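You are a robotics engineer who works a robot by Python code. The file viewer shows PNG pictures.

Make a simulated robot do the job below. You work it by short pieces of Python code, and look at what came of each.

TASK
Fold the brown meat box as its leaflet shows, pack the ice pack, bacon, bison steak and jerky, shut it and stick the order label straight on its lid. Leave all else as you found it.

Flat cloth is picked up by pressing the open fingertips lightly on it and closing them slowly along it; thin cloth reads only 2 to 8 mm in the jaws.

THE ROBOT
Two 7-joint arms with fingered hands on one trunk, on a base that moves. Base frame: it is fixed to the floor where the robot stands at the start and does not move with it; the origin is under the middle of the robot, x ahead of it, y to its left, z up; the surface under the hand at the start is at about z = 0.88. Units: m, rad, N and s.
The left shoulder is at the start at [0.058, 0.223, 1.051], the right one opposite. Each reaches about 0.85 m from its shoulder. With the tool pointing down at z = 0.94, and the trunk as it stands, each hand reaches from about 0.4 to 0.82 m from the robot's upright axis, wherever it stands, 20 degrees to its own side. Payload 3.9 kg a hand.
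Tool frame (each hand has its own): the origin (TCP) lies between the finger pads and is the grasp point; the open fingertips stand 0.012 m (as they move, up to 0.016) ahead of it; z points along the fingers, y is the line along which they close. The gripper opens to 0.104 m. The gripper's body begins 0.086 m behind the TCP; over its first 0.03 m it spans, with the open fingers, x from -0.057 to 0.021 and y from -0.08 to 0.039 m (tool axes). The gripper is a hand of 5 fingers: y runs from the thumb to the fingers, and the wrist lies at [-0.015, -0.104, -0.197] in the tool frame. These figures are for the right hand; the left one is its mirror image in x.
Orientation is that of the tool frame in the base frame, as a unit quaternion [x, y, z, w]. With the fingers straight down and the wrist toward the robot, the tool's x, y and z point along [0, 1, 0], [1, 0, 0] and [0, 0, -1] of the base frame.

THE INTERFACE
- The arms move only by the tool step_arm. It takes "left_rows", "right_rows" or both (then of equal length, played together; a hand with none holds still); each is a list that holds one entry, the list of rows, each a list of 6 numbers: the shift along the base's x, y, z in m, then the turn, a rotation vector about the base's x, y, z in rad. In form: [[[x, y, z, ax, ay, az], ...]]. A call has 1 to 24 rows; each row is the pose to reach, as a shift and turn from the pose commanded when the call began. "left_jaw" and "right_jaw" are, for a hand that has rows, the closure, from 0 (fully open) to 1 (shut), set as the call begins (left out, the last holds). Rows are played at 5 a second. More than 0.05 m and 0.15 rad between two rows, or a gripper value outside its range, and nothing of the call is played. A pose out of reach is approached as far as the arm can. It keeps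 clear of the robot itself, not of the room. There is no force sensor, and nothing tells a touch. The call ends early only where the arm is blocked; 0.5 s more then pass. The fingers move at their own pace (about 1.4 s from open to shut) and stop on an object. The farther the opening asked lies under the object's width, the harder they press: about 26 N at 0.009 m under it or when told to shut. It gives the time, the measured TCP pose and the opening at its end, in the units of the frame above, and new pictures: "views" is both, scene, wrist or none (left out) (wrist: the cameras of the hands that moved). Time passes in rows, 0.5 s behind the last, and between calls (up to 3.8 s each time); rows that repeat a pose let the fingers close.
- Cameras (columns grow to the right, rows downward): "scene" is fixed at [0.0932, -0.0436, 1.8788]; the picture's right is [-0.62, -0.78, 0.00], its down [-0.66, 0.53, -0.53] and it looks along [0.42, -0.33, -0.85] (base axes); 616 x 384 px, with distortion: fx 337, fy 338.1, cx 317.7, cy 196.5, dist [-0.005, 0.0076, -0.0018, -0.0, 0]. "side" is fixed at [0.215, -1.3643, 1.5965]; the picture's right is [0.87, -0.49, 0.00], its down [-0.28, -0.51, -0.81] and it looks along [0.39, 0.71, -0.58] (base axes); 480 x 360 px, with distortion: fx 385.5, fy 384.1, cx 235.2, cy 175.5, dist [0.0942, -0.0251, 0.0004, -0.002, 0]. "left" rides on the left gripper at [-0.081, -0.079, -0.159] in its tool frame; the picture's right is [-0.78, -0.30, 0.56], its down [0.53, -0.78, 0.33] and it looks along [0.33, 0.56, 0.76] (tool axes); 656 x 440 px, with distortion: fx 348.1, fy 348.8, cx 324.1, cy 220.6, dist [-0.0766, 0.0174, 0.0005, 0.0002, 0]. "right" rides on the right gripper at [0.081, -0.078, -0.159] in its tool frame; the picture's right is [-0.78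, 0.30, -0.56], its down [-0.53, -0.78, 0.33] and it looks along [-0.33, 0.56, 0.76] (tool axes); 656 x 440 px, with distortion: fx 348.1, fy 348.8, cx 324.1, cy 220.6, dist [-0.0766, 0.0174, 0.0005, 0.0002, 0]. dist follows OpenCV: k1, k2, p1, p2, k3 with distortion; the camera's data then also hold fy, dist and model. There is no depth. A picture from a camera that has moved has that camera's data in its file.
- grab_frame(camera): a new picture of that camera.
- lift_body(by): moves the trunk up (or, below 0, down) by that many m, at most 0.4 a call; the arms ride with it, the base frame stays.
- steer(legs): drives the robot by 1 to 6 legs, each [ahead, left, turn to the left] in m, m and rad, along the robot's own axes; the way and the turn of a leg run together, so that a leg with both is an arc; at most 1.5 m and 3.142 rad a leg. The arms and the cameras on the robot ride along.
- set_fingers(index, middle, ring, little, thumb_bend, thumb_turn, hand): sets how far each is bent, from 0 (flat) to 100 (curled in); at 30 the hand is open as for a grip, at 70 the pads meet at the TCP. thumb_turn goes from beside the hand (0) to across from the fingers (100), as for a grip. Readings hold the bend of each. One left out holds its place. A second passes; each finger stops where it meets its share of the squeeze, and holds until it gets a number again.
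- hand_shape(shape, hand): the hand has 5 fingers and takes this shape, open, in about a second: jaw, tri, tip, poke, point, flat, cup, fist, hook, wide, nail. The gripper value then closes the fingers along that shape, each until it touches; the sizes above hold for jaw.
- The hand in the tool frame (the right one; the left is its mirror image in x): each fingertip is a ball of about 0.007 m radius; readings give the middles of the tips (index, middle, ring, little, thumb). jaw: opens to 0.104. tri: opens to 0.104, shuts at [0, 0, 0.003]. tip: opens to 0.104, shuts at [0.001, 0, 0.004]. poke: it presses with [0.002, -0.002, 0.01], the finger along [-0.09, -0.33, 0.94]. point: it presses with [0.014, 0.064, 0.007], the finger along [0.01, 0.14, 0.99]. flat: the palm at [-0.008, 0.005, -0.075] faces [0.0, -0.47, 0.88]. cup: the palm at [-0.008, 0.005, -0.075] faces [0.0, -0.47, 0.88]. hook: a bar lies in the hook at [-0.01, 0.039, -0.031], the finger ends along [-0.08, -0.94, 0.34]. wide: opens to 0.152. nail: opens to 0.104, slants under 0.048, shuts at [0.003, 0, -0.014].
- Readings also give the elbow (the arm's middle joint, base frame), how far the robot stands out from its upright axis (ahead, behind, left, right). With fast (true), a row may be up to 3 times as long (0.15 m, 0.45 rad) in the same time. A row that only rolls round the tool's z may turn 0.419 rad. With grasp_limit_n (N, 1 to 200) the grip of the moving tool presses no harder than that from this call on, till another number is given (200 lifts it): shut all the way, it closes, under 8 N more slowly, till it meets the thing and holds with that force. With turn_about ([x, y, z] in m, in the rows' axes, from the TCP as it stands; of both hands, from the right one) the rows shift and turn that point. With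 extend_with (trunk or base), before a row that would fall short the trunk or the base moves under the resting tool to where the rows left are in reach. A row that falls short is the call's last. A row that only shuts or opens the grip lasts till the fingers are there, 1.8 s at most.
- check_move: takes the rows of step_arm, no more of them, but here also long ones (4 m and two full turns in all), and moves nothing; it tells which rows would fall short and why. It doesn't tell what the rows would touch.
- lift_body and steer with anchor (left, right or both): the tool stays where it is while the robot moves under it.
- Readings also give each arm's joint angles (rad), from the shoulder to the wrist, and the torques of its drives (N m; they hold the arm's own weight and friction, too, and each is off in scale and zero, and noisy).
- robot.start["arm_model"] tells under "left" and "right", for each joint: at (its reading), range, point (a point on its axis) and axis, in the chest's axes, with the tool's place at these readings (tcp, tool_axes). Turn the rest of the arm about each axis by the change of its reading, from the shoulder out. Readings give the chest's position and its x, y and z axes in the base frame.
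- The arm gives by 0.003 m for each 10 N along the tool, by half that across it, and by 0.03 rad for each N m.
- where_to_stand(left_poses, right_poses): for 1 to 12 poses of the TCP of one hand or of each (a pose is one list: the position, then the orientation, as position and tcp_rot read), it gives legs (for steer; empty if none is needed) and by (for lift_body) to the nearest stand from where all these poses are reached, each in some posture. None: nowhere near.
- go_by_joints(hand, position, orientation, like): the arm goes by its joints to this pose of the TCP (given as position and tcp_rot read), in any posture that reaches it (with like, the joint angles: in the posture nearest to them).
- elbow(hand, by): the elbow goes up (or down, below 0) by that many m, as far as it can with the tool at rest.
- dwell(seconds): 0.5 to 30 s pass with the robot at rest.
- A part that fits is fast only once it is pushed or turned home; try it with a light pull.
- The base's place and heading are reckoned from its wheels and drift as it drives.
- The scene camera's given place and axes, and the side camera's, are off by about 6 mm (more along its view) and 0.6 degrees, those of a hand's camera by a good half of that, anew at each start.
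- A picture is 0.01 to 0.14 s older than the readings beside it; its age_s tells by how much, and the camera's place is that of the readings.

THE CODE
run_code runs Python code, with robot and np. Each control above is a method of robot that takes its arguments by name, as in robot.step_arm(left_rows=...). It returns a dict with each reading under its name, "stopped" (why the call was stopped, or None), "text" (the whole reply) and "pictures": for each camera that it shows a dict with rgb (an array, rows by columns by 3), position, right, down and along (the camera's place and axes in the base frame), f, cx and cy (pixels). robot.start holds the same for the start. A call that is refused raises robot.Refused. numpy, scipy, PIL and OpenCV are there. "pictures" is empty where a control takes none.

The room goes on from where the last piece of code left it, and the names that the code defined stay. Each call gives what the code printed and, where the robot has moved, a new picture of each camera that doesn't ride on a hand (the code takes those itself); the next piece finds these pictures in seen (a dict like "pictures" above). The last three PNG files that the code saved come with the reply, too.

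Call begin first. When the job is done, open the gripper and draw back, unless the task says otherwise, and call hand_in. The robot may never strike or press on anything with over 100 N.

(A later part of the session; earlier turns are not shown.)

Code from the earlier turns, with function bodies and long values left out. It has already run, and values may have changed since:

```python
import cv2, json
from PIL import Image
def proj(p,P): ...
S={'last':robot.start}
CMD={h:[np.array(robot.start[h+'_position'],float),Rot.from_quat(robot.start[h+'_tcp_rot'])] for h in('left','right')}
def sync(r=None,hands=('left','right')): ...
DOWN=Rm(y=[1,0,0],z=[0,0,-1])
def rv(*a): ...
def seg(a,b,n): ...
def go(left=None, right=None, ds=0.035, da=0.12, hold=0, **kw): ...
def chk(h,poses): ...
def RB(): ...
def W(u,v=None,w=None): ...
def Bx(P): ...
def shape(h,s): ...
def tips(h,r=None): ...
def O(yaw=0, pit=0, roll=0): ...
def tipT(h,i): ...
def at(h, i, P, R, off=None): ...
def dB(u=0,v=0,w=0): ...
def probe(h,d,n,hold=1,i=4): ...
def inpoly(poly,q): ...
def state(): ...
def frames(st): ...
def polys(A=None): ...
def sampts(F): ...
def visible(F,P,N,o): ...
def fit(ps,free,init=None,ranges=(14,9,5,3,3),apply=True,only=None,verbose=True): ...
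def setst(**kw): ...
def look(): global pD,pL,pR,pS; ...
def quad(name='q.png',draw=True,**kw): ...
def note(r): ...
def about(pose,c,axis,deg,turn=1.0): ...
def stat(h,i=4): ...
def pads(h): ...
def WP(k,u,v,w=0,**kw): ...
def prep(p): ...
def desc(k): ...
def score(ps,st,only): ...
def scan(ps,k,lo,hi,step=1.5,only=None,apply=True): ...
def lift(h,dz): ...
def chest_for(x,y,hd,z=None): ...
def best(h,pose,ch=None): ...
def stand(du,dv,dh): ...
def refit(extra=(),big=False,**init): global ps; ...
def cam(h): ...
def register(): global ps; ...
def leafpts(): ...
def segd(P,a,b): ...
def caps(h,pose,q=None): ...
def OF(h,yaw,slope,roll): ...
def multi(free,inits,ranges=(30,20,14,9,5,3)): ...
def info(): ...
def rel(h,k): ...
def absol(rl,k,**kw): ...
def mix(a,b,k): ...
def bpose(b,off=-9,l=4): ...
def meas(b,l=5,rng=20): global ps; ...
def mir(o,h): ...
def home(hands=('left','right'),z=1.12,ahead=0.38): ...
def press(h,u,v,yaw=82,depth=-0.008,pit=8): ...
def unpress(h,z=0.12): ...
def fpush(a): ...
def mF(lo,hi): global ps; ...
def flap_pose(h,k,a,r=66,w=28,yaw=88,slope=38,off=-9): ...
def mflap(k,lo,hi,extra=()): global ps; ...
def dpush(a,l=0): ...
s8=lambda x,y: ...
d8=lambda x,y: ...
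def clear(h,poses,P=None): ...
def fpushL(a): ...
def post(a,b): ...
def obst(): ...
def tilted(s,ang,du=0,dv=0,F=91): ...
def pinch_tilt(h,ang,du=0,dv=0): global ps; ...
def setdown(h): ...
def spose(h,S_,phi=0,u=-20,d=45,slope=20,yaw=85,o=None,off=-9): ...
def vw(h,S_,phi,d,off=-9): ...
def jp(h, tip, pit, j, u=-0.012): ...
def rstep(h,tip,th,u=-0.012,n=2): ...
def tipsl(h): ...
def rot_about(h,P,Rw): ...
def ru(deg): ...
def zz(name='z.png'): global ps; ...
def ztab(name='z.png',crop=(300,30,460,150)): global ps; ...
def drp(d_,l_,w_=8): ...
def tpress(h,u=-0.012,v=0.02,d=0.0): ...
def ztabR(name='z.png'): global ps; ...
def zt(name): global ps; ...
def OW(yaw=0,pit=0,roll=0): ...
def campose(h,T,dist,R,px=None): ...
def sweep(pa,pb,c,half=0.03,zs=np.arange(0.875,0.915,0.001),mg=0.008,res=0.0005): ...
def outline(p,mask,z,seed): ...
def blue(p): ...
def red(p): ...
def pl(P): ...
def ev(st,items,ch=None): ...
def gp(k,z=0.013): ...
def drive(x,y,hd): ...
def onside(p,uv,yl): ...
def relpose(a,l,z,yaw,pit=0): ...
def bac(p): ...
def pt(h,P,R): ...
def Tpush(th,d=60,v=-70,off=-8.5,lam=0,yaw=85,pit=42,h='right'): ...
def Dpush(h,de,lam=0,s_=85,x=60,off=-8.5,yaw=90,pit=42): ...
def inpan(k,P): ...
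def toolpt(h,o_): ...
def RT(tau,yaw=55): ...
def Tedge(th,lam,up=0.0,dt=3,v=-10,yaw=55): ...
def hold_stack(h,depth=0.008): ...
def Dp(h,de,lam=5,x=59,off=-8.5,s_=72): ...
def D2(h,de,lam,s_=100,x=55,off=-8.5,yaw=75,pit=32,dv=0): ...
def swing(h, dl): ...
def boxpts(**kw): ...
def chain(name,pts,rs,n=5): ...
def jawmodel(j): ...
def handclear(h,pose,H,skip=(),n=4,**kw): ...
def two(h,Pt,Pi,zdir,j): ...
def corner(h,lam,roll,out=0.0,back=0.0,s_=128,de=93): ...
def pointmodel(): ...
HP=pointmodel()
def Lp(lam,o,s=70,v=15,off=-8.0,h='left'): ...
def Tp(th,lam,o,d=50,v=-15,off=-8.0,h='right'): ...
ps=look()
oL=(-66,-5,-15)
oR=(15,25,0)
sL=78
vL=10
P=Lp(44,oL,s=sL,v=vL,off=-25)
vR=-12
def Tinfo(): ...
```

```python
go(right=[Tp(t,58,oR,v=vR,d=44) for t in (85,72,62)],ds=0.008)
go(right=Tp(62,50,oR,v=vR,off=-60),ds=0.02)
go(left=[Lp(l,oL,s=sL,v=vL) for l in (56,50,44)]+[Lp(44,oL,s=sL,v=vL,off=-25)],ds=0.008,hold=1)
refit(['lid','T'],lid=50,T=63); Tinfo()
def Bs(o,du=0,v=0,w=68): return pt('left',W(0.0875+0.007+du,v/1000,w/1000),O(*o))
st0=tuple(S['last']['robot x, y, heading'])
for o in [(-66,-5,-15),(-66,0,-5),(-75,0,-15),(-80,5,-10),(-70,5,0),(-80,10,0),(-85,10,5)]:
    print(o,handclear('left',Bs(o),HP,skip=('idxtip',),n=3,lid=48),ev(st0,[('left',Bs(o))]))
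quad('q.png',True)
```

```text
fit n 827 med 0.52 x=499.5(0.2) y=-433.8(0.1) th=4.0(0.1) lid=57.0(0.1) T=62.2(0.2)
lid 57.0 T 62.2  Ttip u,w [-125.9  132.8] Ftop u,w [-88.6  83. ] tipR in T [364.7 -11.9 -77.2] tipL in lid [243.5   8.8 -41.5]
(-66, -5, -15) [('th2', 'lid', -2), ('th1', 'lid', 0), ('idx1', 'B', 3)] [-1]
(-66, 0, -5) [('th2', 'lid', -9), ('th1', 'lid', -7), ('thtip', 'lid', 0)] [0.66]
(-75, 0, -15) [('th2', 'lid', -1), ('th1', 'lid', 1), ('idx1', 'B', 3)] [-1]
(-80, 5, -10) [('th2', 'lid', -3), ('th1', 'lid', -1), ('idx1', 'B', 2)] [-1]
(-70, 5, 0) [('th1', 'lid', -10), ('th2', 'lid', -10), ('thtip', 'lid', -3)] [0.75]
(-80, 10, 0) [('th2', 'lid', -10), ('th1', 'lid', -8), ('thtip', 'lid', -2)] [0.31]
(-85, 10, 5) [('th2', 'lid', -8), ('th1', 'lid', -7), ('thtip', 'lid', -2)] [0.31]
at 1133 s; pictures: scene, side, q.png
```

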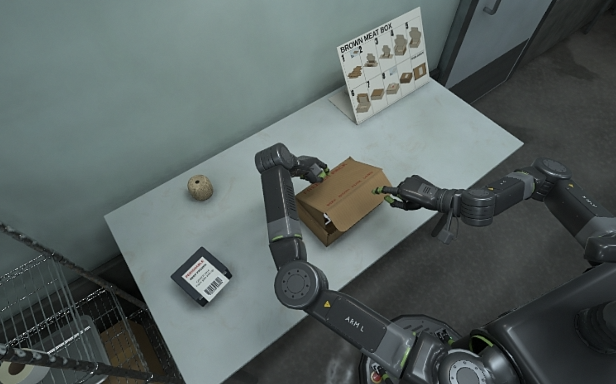

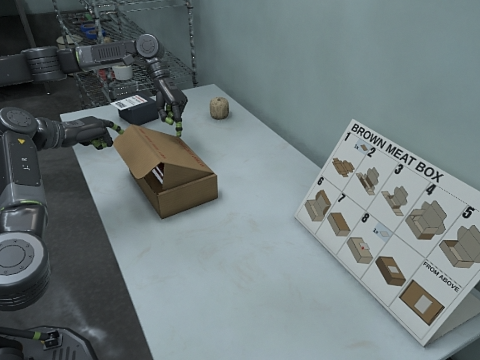

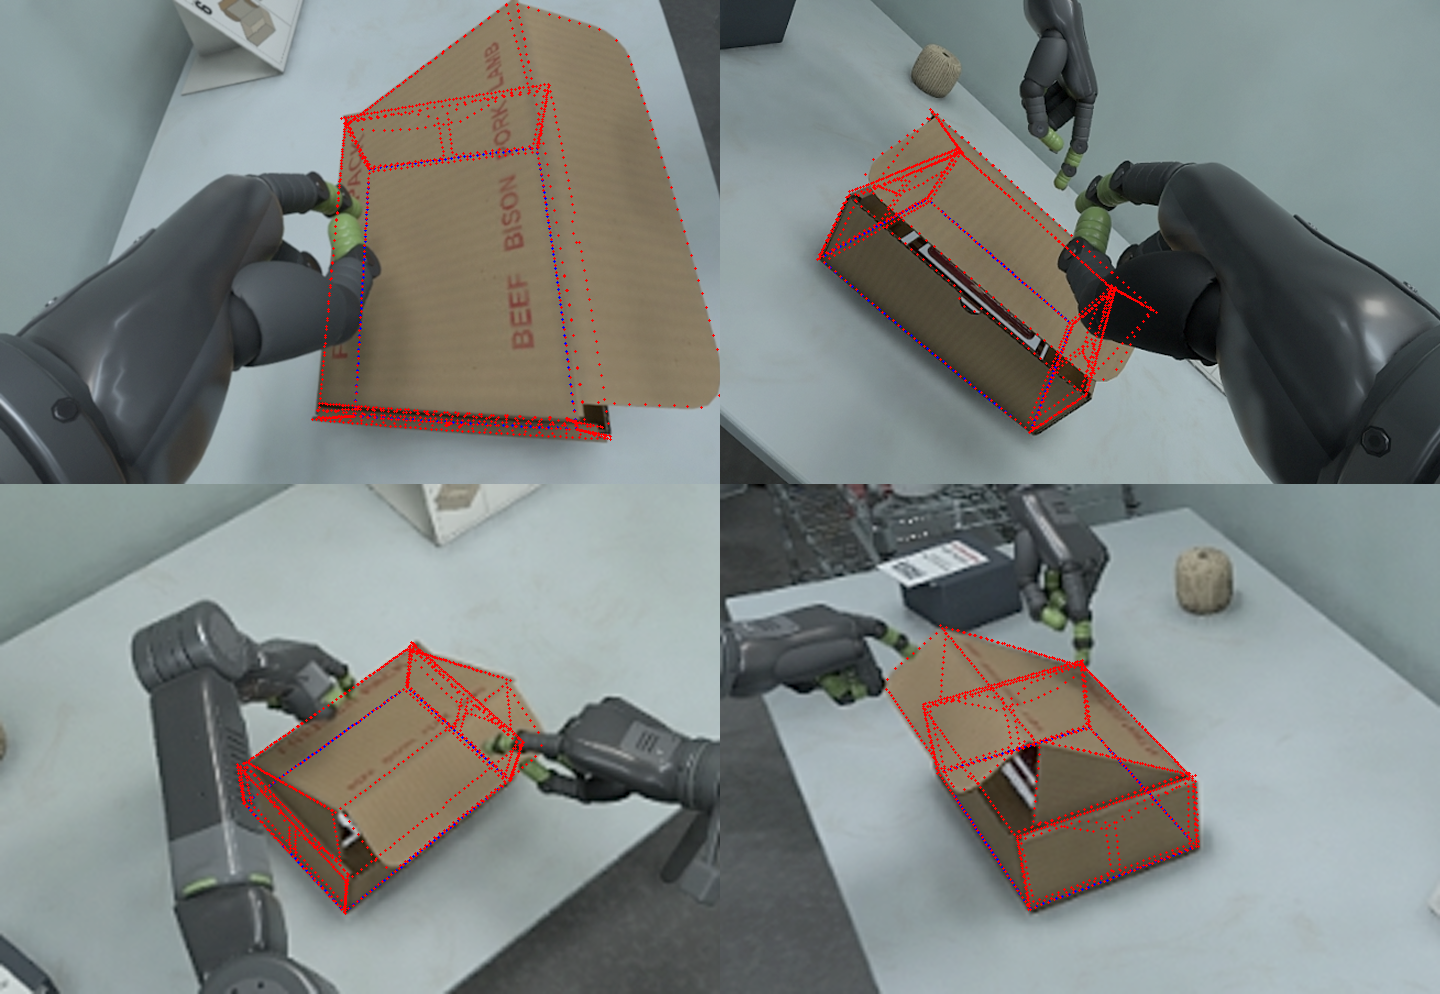

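```python
for o in [(-66,0,-5),(-72,0,-5),(-75,0,-8),(-75,-5,-3),(-70,-5,-8)]:
    for w in (70,74):
        print(o,w,handclear('left',Bs(o,w=w),HP,skip=('idxtip',),n=3,lid=57),ev(st0,[('left',Bs(o,w=w))]))
JT=0.5; H50=jawmodel(JT); aT=0.0595-0.052*JT
def TG(th,lam,d=50,v=0,off=-8.0,pit=None,yaw=10):
    pit=33+(lam-57) if pit is None else pit
    R=RB()*rv(0,-np.radians(pit),0)*rv(0,0,np.radians(yaw))*DOWN
    return (WP('T',338.5+d,v,off,T=th,lid=lam)-R.apply([0,-aT,0.003]),R)
for th,lam in((62,57),(75,57),(85,57),(95,57),(106,57),(106,62),(106,68)):
    P=TG(th,lam); print(th,lam,handclear('right',P,H50,n=5,lid=lam,T=th),ev(st0,[('right',P)]))
```

```text
(-66, 0, -5) 70 [('th2', 'lid', -4), ('th1', 'lid', -2), ('idx1', 'B', 1)] [0.66]
(-66, 0, -5) 74 [('th2', 'lid', -1), ('th1', 'lid', 0), ('idx1', 'B', 1)] [0.67]
(-72, 0, -5) 70 [('th2', 'lid', -2), ('th1', 'lid', 0), ('idx1', 'B', 2)] [0.41]
(-72, 0, -5) 74 [('th2', 'lid', 1), ('idx1', 'lid', 2), ('th1', 'lid', 3)] [0.42]
(-75, 0, -8) 70 [('th2', 'lid', 0), ('idx1', 'B', 2), ('th1', 'lid', 2)] [-1]
(-75, 0, -8) 74 [('idx1', 'B', 2), ('th2', 'lid', 3), ('th1', 'lid', 6)] [-1]
(-75, -5, -3) 70 [('idx1', 'B', 2), ('th2', 'lid', 3), ('th1', 'lid', 6)] [0.18]
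(-75, -5, -3) 74 [('idx1', 'lid', 2), ('th2', 'lid', 6), ('th1', 'lid', 9)] [0.21]
(-70, -5, -8) 70 [('th2', 'lid', 2), ('idx1', 'B', 2), ('th1', 'lid', 5)] [-1]
(-70, -5, -8) 74 [('idx1', 'lid', 2), ('th2', 'lid', 5), ('th1', 'lid', 8)] [-1]
62 57 [('thtip', 'T', 0), ('th2', 'T', 4), ('idxtip', 'T', 10), ('midtip', 'T', 12), ('idx1', 'T', 16)] [0.54]
75 57 [('thtip', 'T', 0), ('idxtip', 'lid', 4), ('th2', 'T', 4), ('midtip', 'lid', 6), ('idx1', 'lid', 9)] [0.53]
85 57 [('thtip', 'T', 0), ('idxtip', 'lid', 1), ('midtip', 'lid', 4), ('th2', 'T', 4), ('idx1', 'lid', 6)] [0.53]
95 57 [('idxtip', 'lid', 0), ('thtip', 'T', 0), ('midtip', 'lid', 2), ('th2', 'T', 4), ('idx1', 'lid', 4)] [0.52]
106 57 [('thtip', 'T', 0), ('idxtip', 'lid', 0), ('midtip', 'lid', 2), ('th2', 'T', 4), ('idx1', 'lid', 5)] [0.51]
106 62 [('thtip', 'T', 0), ('idxtip', 'lid', 0), ('midtip', 'lid', 2), ('th2', 'T', 4), ('idx1', 'lid', 5)] [0.52]
106 68 [('thtip', 'T', 0), ('idxtip', 'lid', 0), ('midtip', 'lid', 2), ('th2', 'T', 4), ('idx1', 'lid', 5)] [0.52]
at 1133 s; pictures: none, as the robot has not moved
```

```python
go(right=(CMD['right'][0]+dB(-0.03,0,0.03),None))
r=note(robot.steer(legs=[[0.04,0.01,0.0]],anchor='both')); sync(); print(r['robot x, y, heading'],r['stopped'])
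shape('right','jaw')
P=TG(62,57); P=(P[0]+dB(-0.04,0,0.05),P[1])
print([handclear('right',q,jawmodel(0),n=1)[0] for q in seg(CMD['right'],P,4)])
go(right=P,ds=0.02,hold=4,jaw={'right':JT})
st0=tuple(S['last']['robot x, y, heading'])
print(np.round(S['last']['right_fingertips'],4).tolist())
oB=(-75,-3,-6)
print(handclear('left',Bs(oB,w=72),HP,skip=('idxtip',),n=3,lid=57),ev(st0,[('left',Bs(oB,w=72))]), chk('left',[Bs(oB,w=140,du=0.01),Bs(oB,w=72,du=0.01)])[:100])
refit(['lid','T']); quad('q.png',True)
```

```text
[-0.0687, -0.46, -0.216] None
[('midtip', 'T', 93), ('midtip', 'T', 84), ('idxtip', 'lid', 77), ('thtip', 'T', 62)]
[[0.0063, 0.0332, 0.0045], [-0.0104, 0.0328, 0.0045], [-0.0279, 0.0338, -0.0004], [-0.043, 0.0365, -0.012], [0.0004, -0.035, 0.0032]]
[('idx1', 'B', 2), ('th2', 'lid', 4), ('th1', 'lid', 6)] [0.74] every row is in reach
left fingertips at the last pose, as now bent (base frame): [[0.603, -0.426, 0
fit n 843 med 0.44 x=498.5(0.2) y=-433.8(0.1) th=4.1(0.1) lid=57.0(0.1) T=62.4(0.2)
at 1139 s; pictures: scene, side, q.png
```

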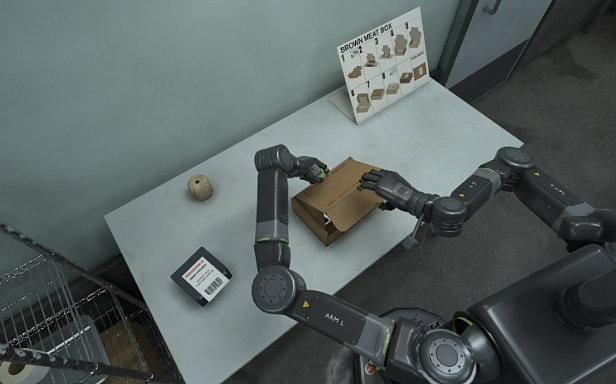

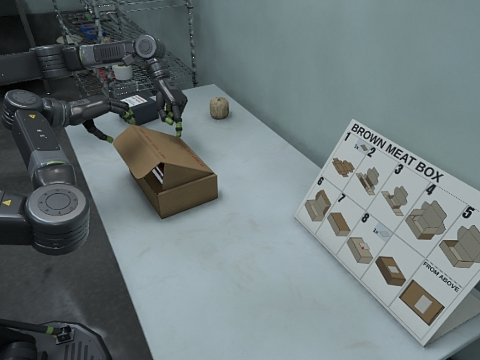

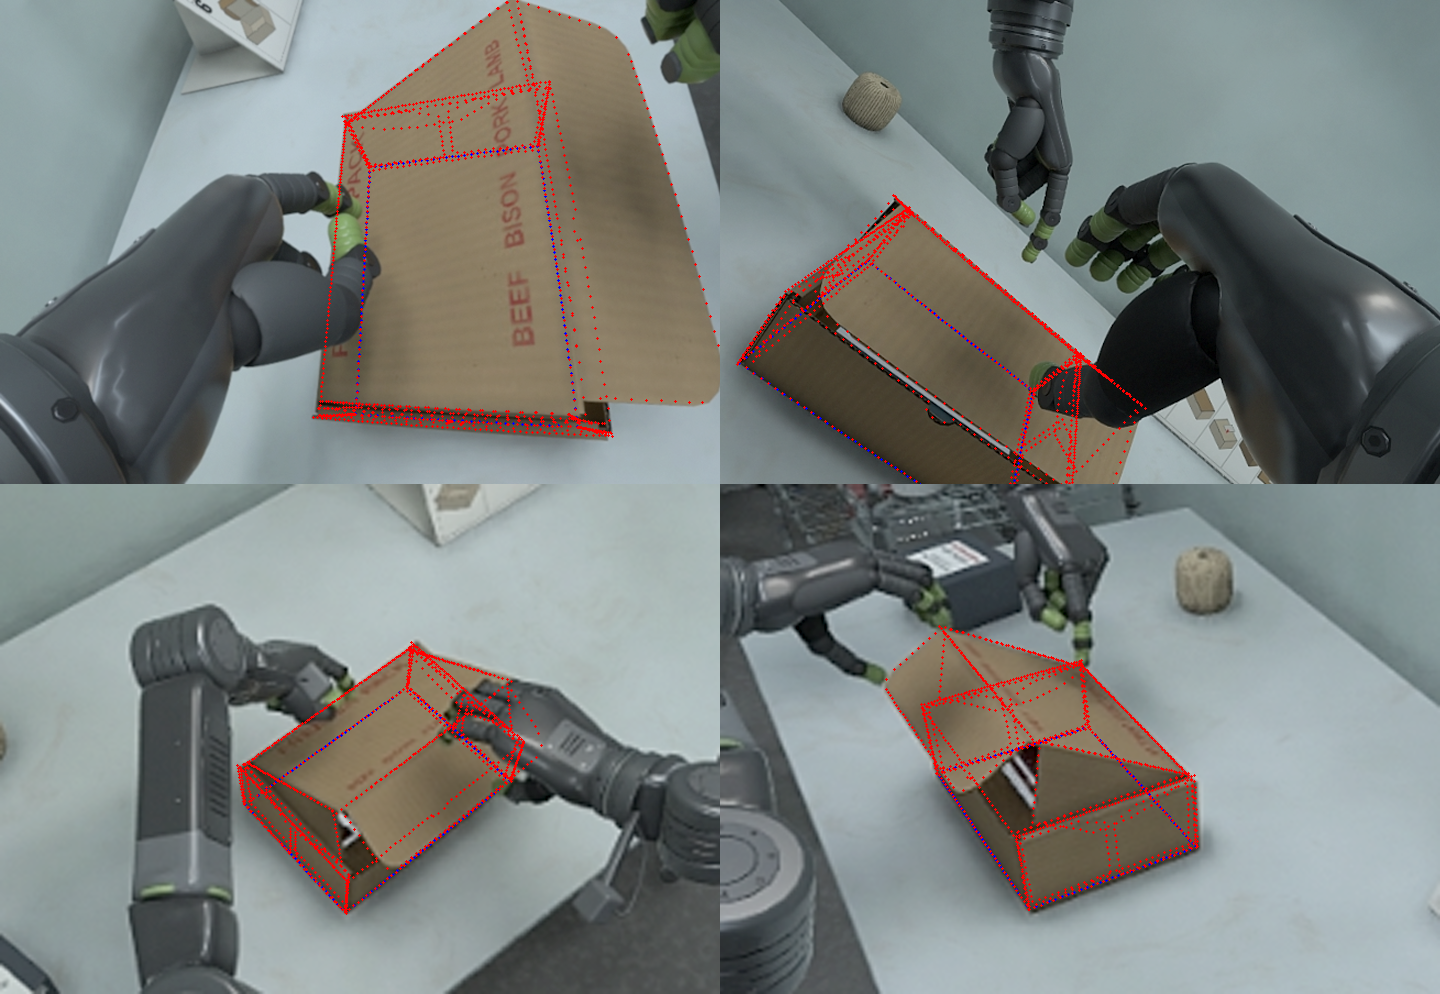

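```python
def Bs2(off,w=72,v=0,o=oB): return pt('left',WP('B',86.5+w,v,off),O(*o))
go(left=[Bs2(-20,w=150),Bs2(-18,w=72)],ds=0.02)
go(left=Bs2(-7),ds=0.004,hold=1)
stat('left',0)
go(right=TG(62,57,off=-22),ds=0.02)
go(right=[TG(t,57) for t in (60,66,72,78,84,90)],ds=0.006,hold=1)
refit(['lid','T','B'],lid=58,T=85)
def Tinfo():
    st=state(); t=Bx(WP('T',416,0,0))*1000; f=Bx(WP('F',-169.5,60,0))*1000
    print('lid %.1f T %.1f  Ttip u,w'%(st['lid'],st['T']),t[[0,2]].round(1),'Ftop u,w',f[[0,2]].round(1),'thumb in T',inpan('T',tips('right')[4]),'idx in lid',inpan('lid',tips('right')[0]),'L in B',inpan('B',tips('left')[0]))
Tinfo(); quad('q.png',True)
```

```text
l err [ 0.5  0.5 -0.5] tip [94.3 -0.8 72.7] tq [13.14, 0.65, 4.63, 1.22, 0.53, 0.14, -0.08]
fit n 668 med 0.30 x=497.6(0.1) y=-434.6(0.1) th=3.9(0.1) lid=61.5(0.2) T=72.5(2.1) B=88.4(0.2)
lid 61.5 T 72.5  Ttip u,w [-114.5  115.7] Ftop u,w [-88.6  83. ] thumb in T [388.2   0.1   0.2] idx in lid [321.8  18.5 -10. ] L in B [158.6   0.4  -4.5]
at 1146 s; pictures: scene, side, q.png
```

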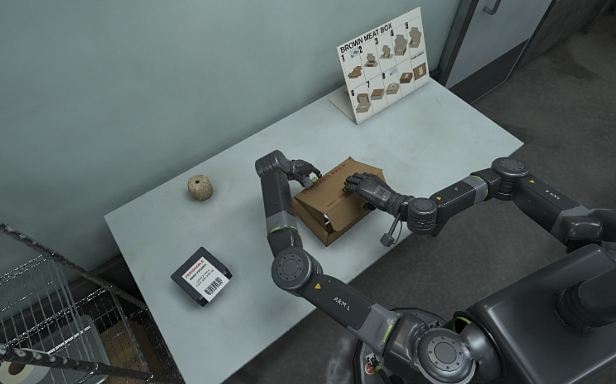

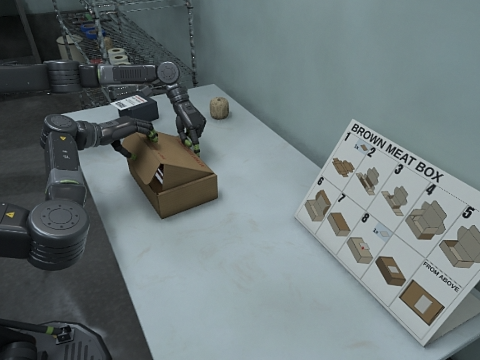

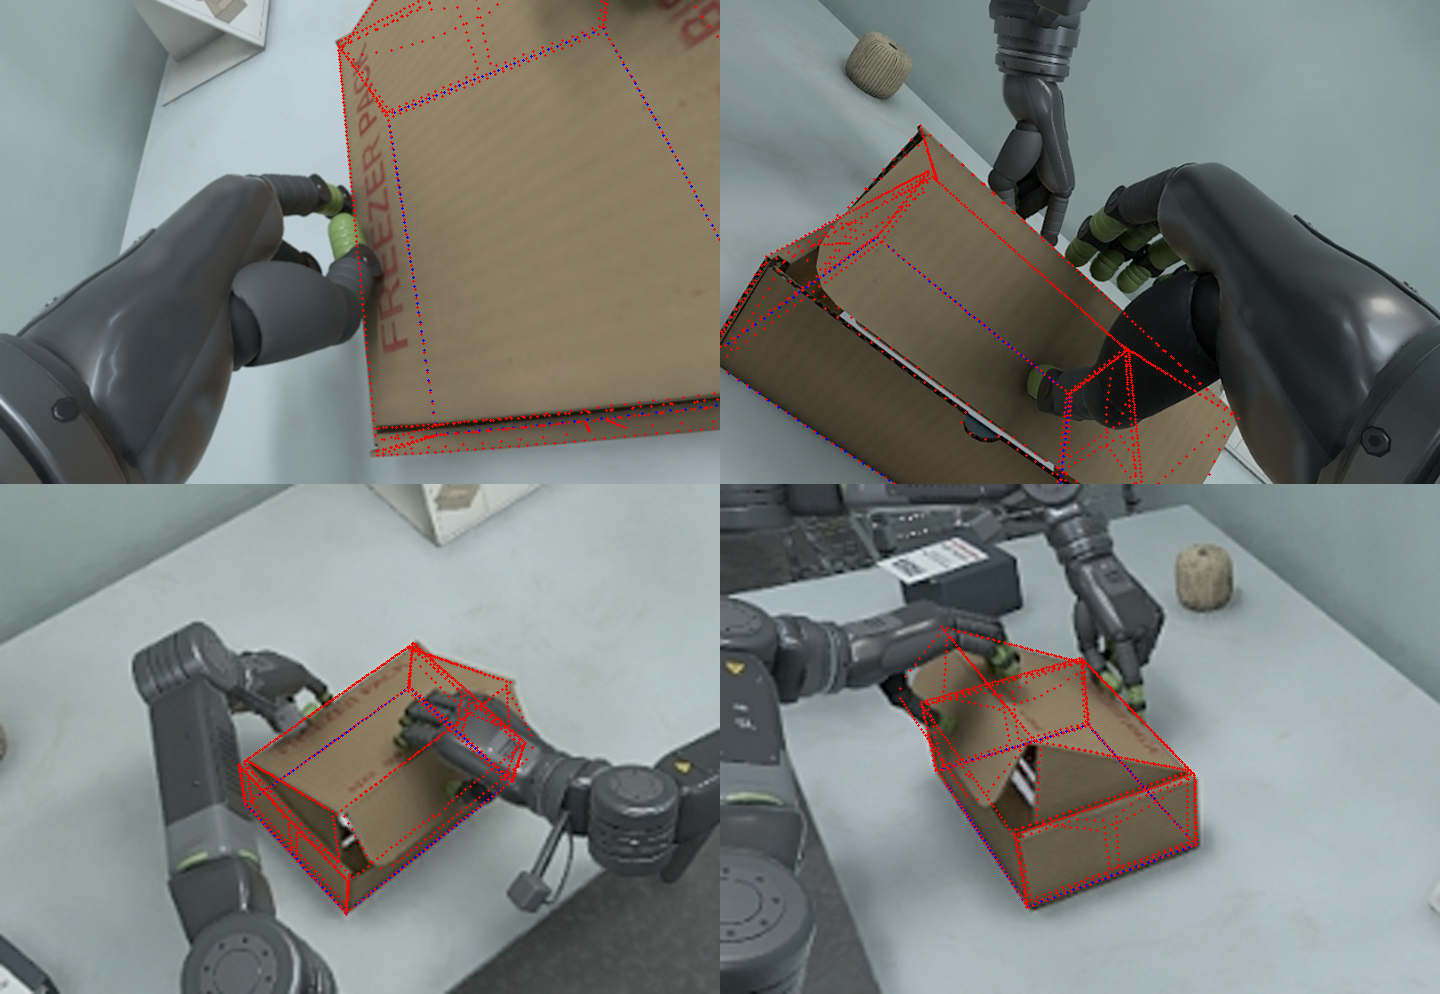

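```python
def thfromthumb(off=-8.3):
    from scipy.optimize import brentq
    P=tips('right')[4]
    def f(t):
        R,t0=frames(dict(state(),T=t))['T']; return (R.T@(P-t0))[2]*1000-off
    return brentq(f,50,140)
def fitT(lam):
    global ps
    ps=look(); setst(lid=lam); setst(T=thfromthumb())
    fit(ps,['x','y','th','lid','B'],ranges=(7,5,3,3)); setst(T=thfromthumb()); print('T by thumb',round(state()['T'],1))
    fit(ps,['lid','T'],ranges=(4,3,3),apply=False); Tinfo()
def zoom(name='z.png',draw=False):
    out=[]
    for p in (ps[1],ps[3]):
        c=proj(p,np.array([W(-0.07,0 if p is ps[1] else -0.06,0.1)]))[0]; r_=(150 if p is ps[1] else 55)
        x0=int(np.clip(c[0]-r_,0,p['rgb'].shape[1]-2*r_)); y0=int(np.clip(c[1]-r_,0,p['rgb'].shape[0]-2*r_))
        im=cv2.resize(p['rgb'][y0:y0+2*r_,x0:x0+2*r_],(700,700),interpolation=cv2.INTER_CUBIC); im=(255*(im/255.)**0.7).astype(np.uint8)
        if draw:
            Pp=sampts(frames(state()))[0]; uv=(proj(p,Pp)-[x0,y0]+0.5)*700/(2*r_)
            for q in uv[np.isfinite(uv).all(1)]: cv2.circle(im,(int(q[0]),int(q[1])),1,(255,0,0),-1)
        out.append(im)
    Image.fromarray(np.hstack(out)).save(name)
from PIL import Image
fitT(59); zoom('z.png',True)
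```

```text
fit n 657 med 0.30 x=497.5(0.1) y=-434.5(0.1) th=3.8(0.1) lid=61.4(0.2) B=88.2(0.1)
T by thumb 82.5
fit n 661 med 0.30 lid=61.6(0.1) T=72.9(1.8)
lid 61.4 T 82.5  Ttip u,w [-104.2  107.2] Ftop u,w [-88.6  83. ] thumb in T [388.2  -0.1  -8.3] idx in lid [321.9  18.4  -9.3] L in B [158.6   0.4  -4.4]
at 1146 s; pictures: z.png
```

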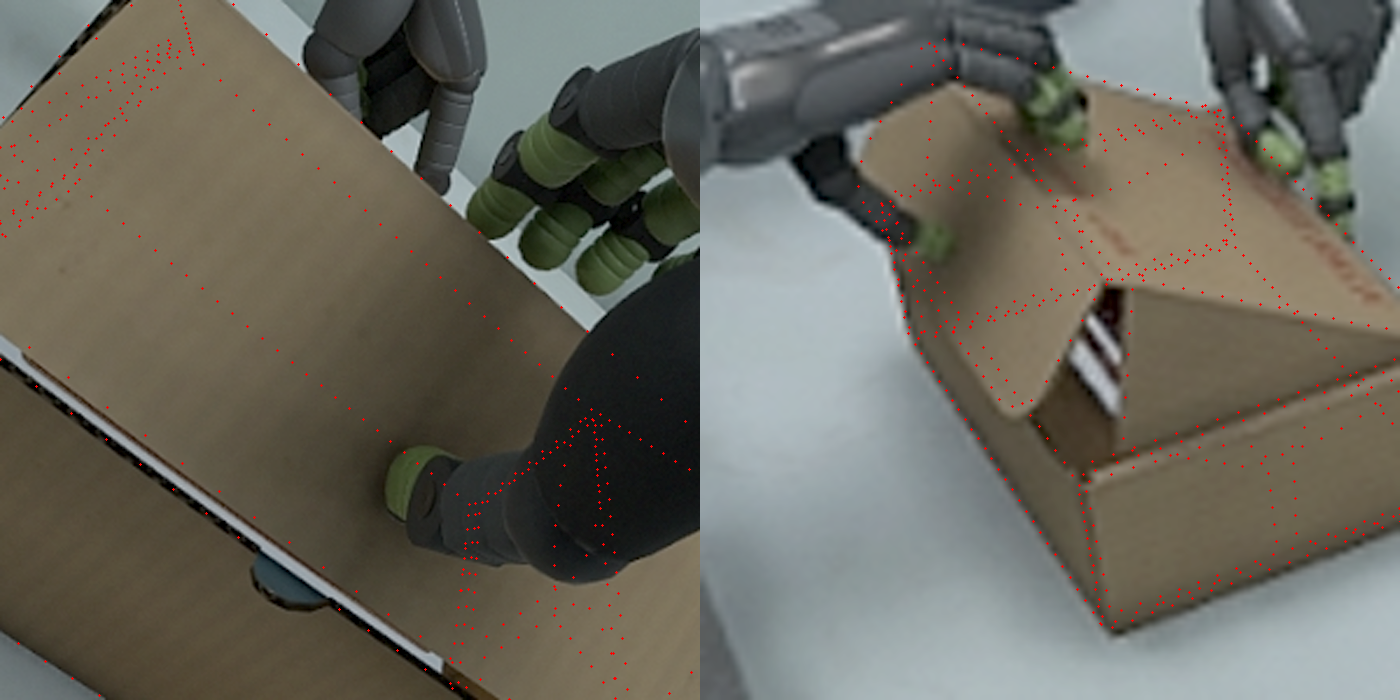

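```python
go(right=[TG(t,60.5,pit=34) for t in (90,95,100,105)],ds=0.004,hold=1)
fitT(61); 
go(right=[TG(t,60.5,pit=34) for t in (108,111)],ds=0.004,hold=1)
fitT(61); zoom('z.png',True)
```

```text
fit n 668 med 0.30 x=498.0(0.2) y=-434.5(0.1) th=3.8(0.1) lid=61.2(0.2) B=88.7(0.2)
T by thumb 106.0
fit n 666 med 0.30 lid=60.1(0.1) T=101.8(0.3)
lid 61.2 T 106.0  Ttip u,w [-76.7  92.8] Ftop u,w [-88.6  83. ] thumb in T [383.5   1.4  -8.3] idx in lid [306.   19.5 -11.5] L in B [160.2  -0.4  -5.2]
fit n 675 med 0.30 x=497.4(0.2) y=-434.6(0.1) th=4.0(0.1) lid=61.7(0.3) B=88.4(0.2)
T by thumb 109.9
fit n 671 med 0.30 lid=61.3(0.1) T=108.0(0.3)
lid 61.7 T 109.9  Ttip u,w [-71.1  90.9] Ftop u,w [-88.6  83. ] thumb in T [384.1  -0.6  -8.3] idx in lid [300.5  18.1 -11.4] L in B [160.1   1.3  -5.2]
at 1149 s; pictures: scene, side, z.png
```

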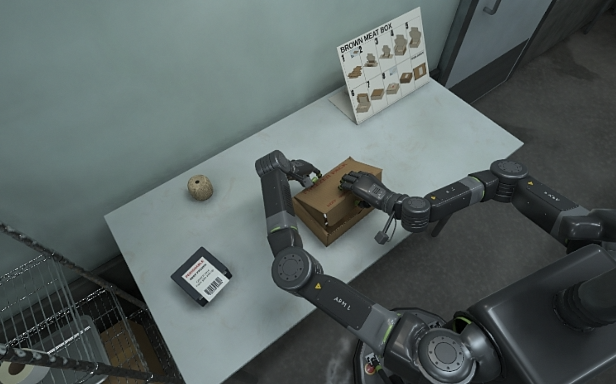

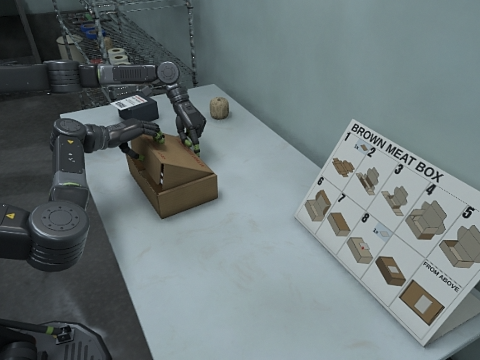

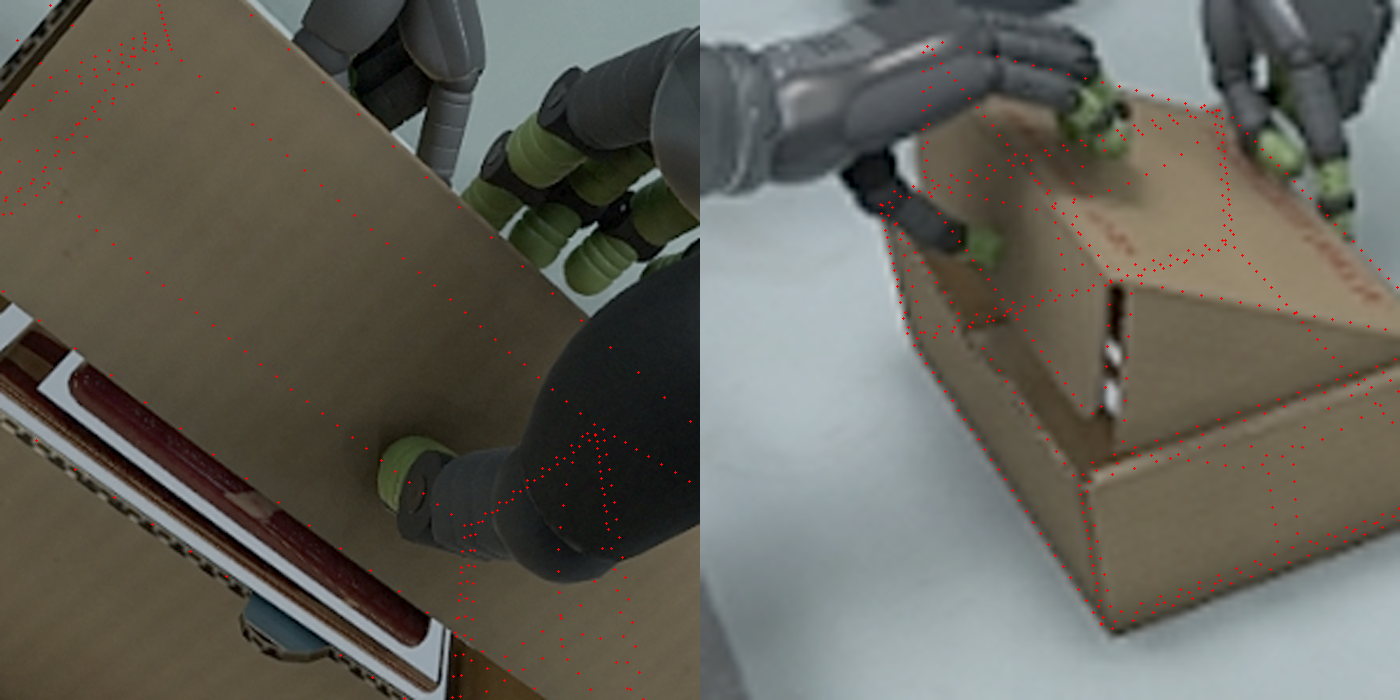

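```python
seq=[(110,63),(109,66),(108,69),(107,72)]
print([handclear('right',TG(t,l,pit=34+l-60.5,d=48),H50,n=3,lid=l,T=t,skip=('thtip','idxtip','midtip')) for t,l in seq[-1:]], Bx(WP('T',338.5+48,0,-8,T=107,lid=72))*1000)
go(right=[TG(t,l,pit=34+l-60.5,d=48) for t,l in seq],ds=0.004,hold=1)
stat('right',4)
fitT(70); zoom('z.png',True)
```

```text
[[('th2', 'T', 4), ('idx1', 'lid', 7), ('ringtip', 'lid', 9)]] [-80.5372   0.      92.1115]
r err [-1.1  0.6  1.3] tip [-81.9  -0.5  93.5] tq [12.56, -1.86, 6.28, 2.53, -0.89, 0.06, 0.01]
fit n 667 med 0.30 x=497.3(0.2) y=-434.9(0.1) th=3.8(0.1) lid=71.0(0.2) B=88.1(0.2)
T by thumb 105.3
fit n 658 med 0.30 lid=70.9(0.1) T=103.1(1.0)
lid 71.0 T 105.3  Ttip u,w [-76.2  66.1] Ftop u,w [-88.6  83. ] thumb in T [389.4  -0.4  -8.3] idx in lid [305.4  18.6  -7.2] L in B [160.2   2.1  -5. ]
at 1152 s; pictures: scene, side, z.png
```

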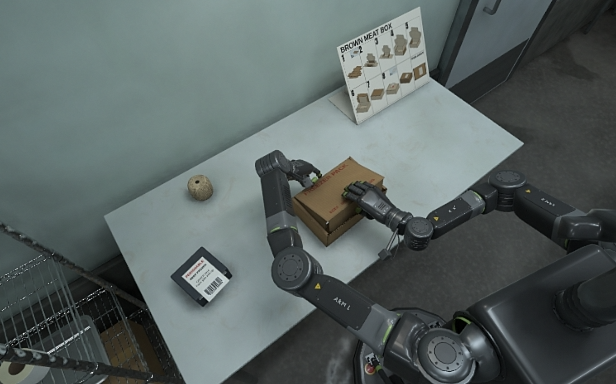

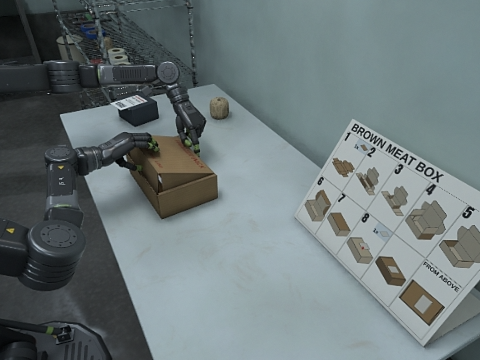

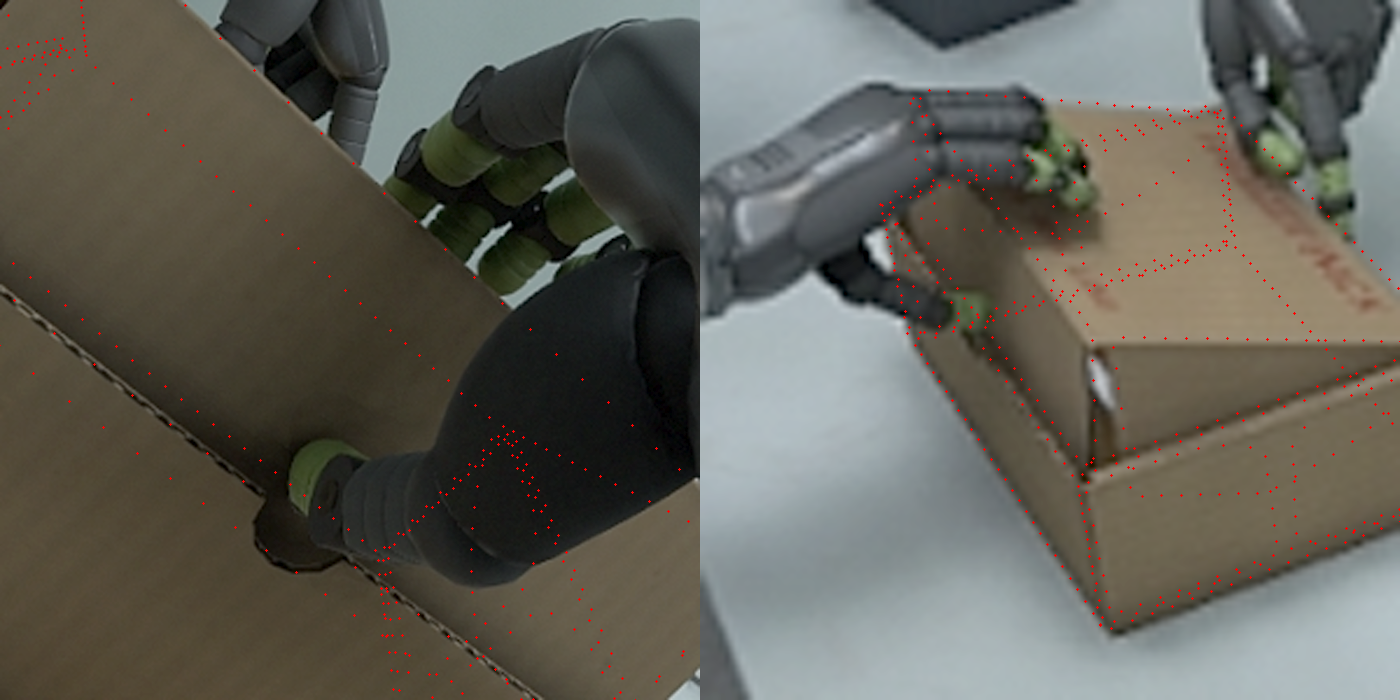

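```python
iJ=np.array([0.0063,0.0332,0.0045])
def IG(lam,pit,s=136,v=18,off=-8.0,yaw=10):
    R=RB()*rv(0,-np.radians(pit),0)*rv(0,0,np.radians(yaw))*DOWN
    return (WP('lid',169.5+s,v,off,lid=lam)-R.apply(iJ),R)
print('cmd idx in lid',inpan('lid',CMD['right'][0]+CMD['right'][1].apply(iJ)))
go(right=[IG(72,p) for p in (42,35,25,12)],ds=0.006,da=0.06,hold=1)
go(left=Bs2(-25),ds=0.008)
go(left=Bs2(-30,w=200),ds=0.03)
refit(['lid','T','B','F'],T=98)
print([handclear('right',IG(l,5),H50,n=3,lid=l,T=92) for l in (80,91)])
go(right=[IG(l,p) for l,p in ((75,8),(78,5),(81,2),(84,0))],ds=0.005,hold=1)
stat('right',0)
refit(['lid','B','F'],lid=83,T=94); quad('q.png',True)
```

```text
cmd idx in lid [304.1  18.   -6.6]
fit n 650 med 0.30 x=498.8(0.1) y=-435.0(0.1) th=3.9(0.1) lid=69.8(0.2) T=98.6(1.0) B=89.4(0.1) F=88.1(0.1)
[[('idxtip', 'lid', 0), ('midtip', 'lid', 1), ('ringtip', 'lid', 6)], [('idxtip', 'lid', 0), ('midtip', 'lid', 1), ('ringtip', 'lid', 5)]]
r err [-1.4  0.7  0.9] tip [-49.4  18.1 108. ] tq [13.95, -1.65, 5.84, 2.23, -0.18, -0.05, -0.08]
fit n 696 med 0.45 x=498.1(0.1) y=-434.2(0.1) th=3.8(0.1) lid=85.2(0.3) B=89.4(0.2) F=88.1(0.2)
at 1159 s; pictures: scene, side, q.png
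```

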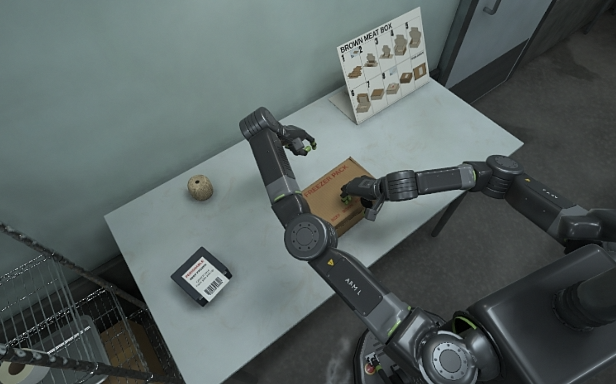

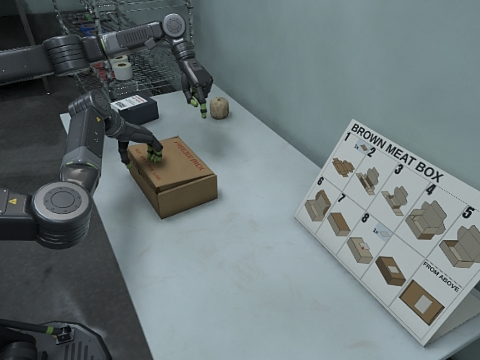

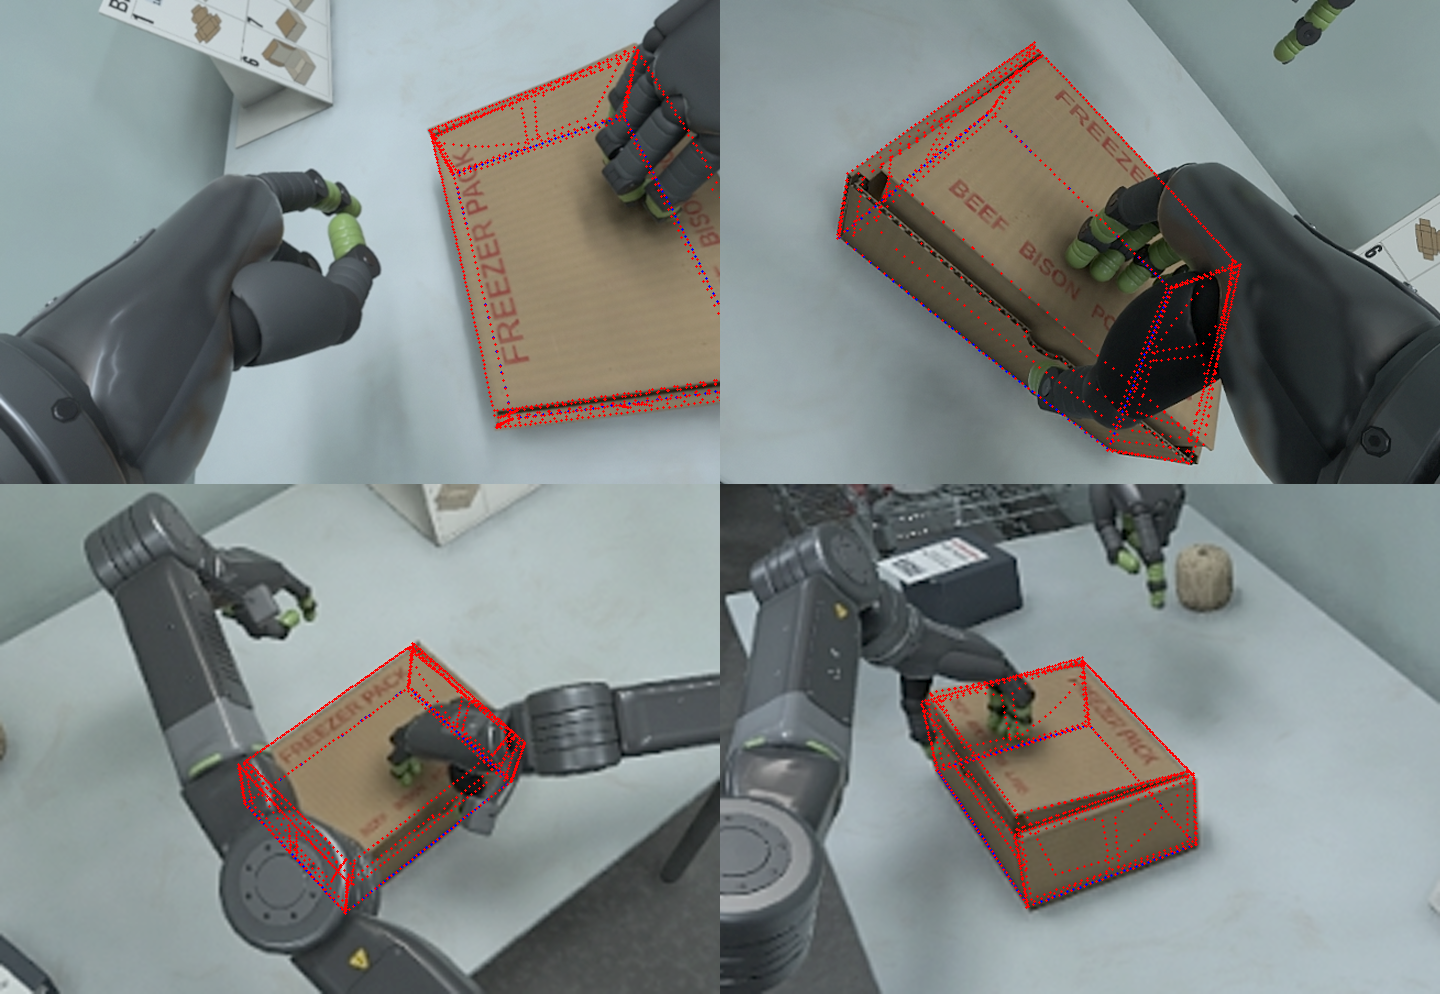

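```python
go(right=[IG(l,0) for l in (86,88,90,92)],ds=0.004,hold=1)
stat('right',0)
refit(['lid','B','F'],lid=90,T=91)
go(right=[IG(l,0) for l in (93,94)],ds=0.004,hold=3)
stat('right',0)
refit(['lid','B','F'],lid=91,T=91); quad('q1.png',False)
go(right=IG(94,0,off=-30),ds=0.008)
go(right=(CMD['right'][0]+dB(0,-0.02,0.08),None),ds=0.025,hold=3)
refit(['lid','B','F'],lid=89,T=91); quad('q.png',False)
```

```text
r err [-0.   0.6  0.2] tip [-49.3  18.9  87.9] tq [13.44, -1.64, 5.89, 1.96, -0.62, 0.23, -0.03]
fit n 716 med 0.47 x=498.2(0.2) y=-434.1(0.1) th=3.7(0.1) lid=93.4(0.3) B=89.5(0.2) F=88.3(0.2)
r err [-0.6  0.6  4.3] tip [-50.   19.   87.6] tq [10.76, -0.37, 3.41, 1.13, 0.04, -0.41, -0.08]
fit n 709 med 0.49 x=497.7(0.1) y=-434.0(0.1) th=3.5(0.1) lid=93.3(0.3) B=89.5(0.2) F=88.1(0.2)
fit n 749 med 0.39 x=497.8(0.1) y=-434.6(0.1) th=3.7(0.1) lid=89.3(0.2) B=89.9(0.2) F=89.6(0.2)
at 1166 s; pictures: scene, side, q1.png, q.png
```

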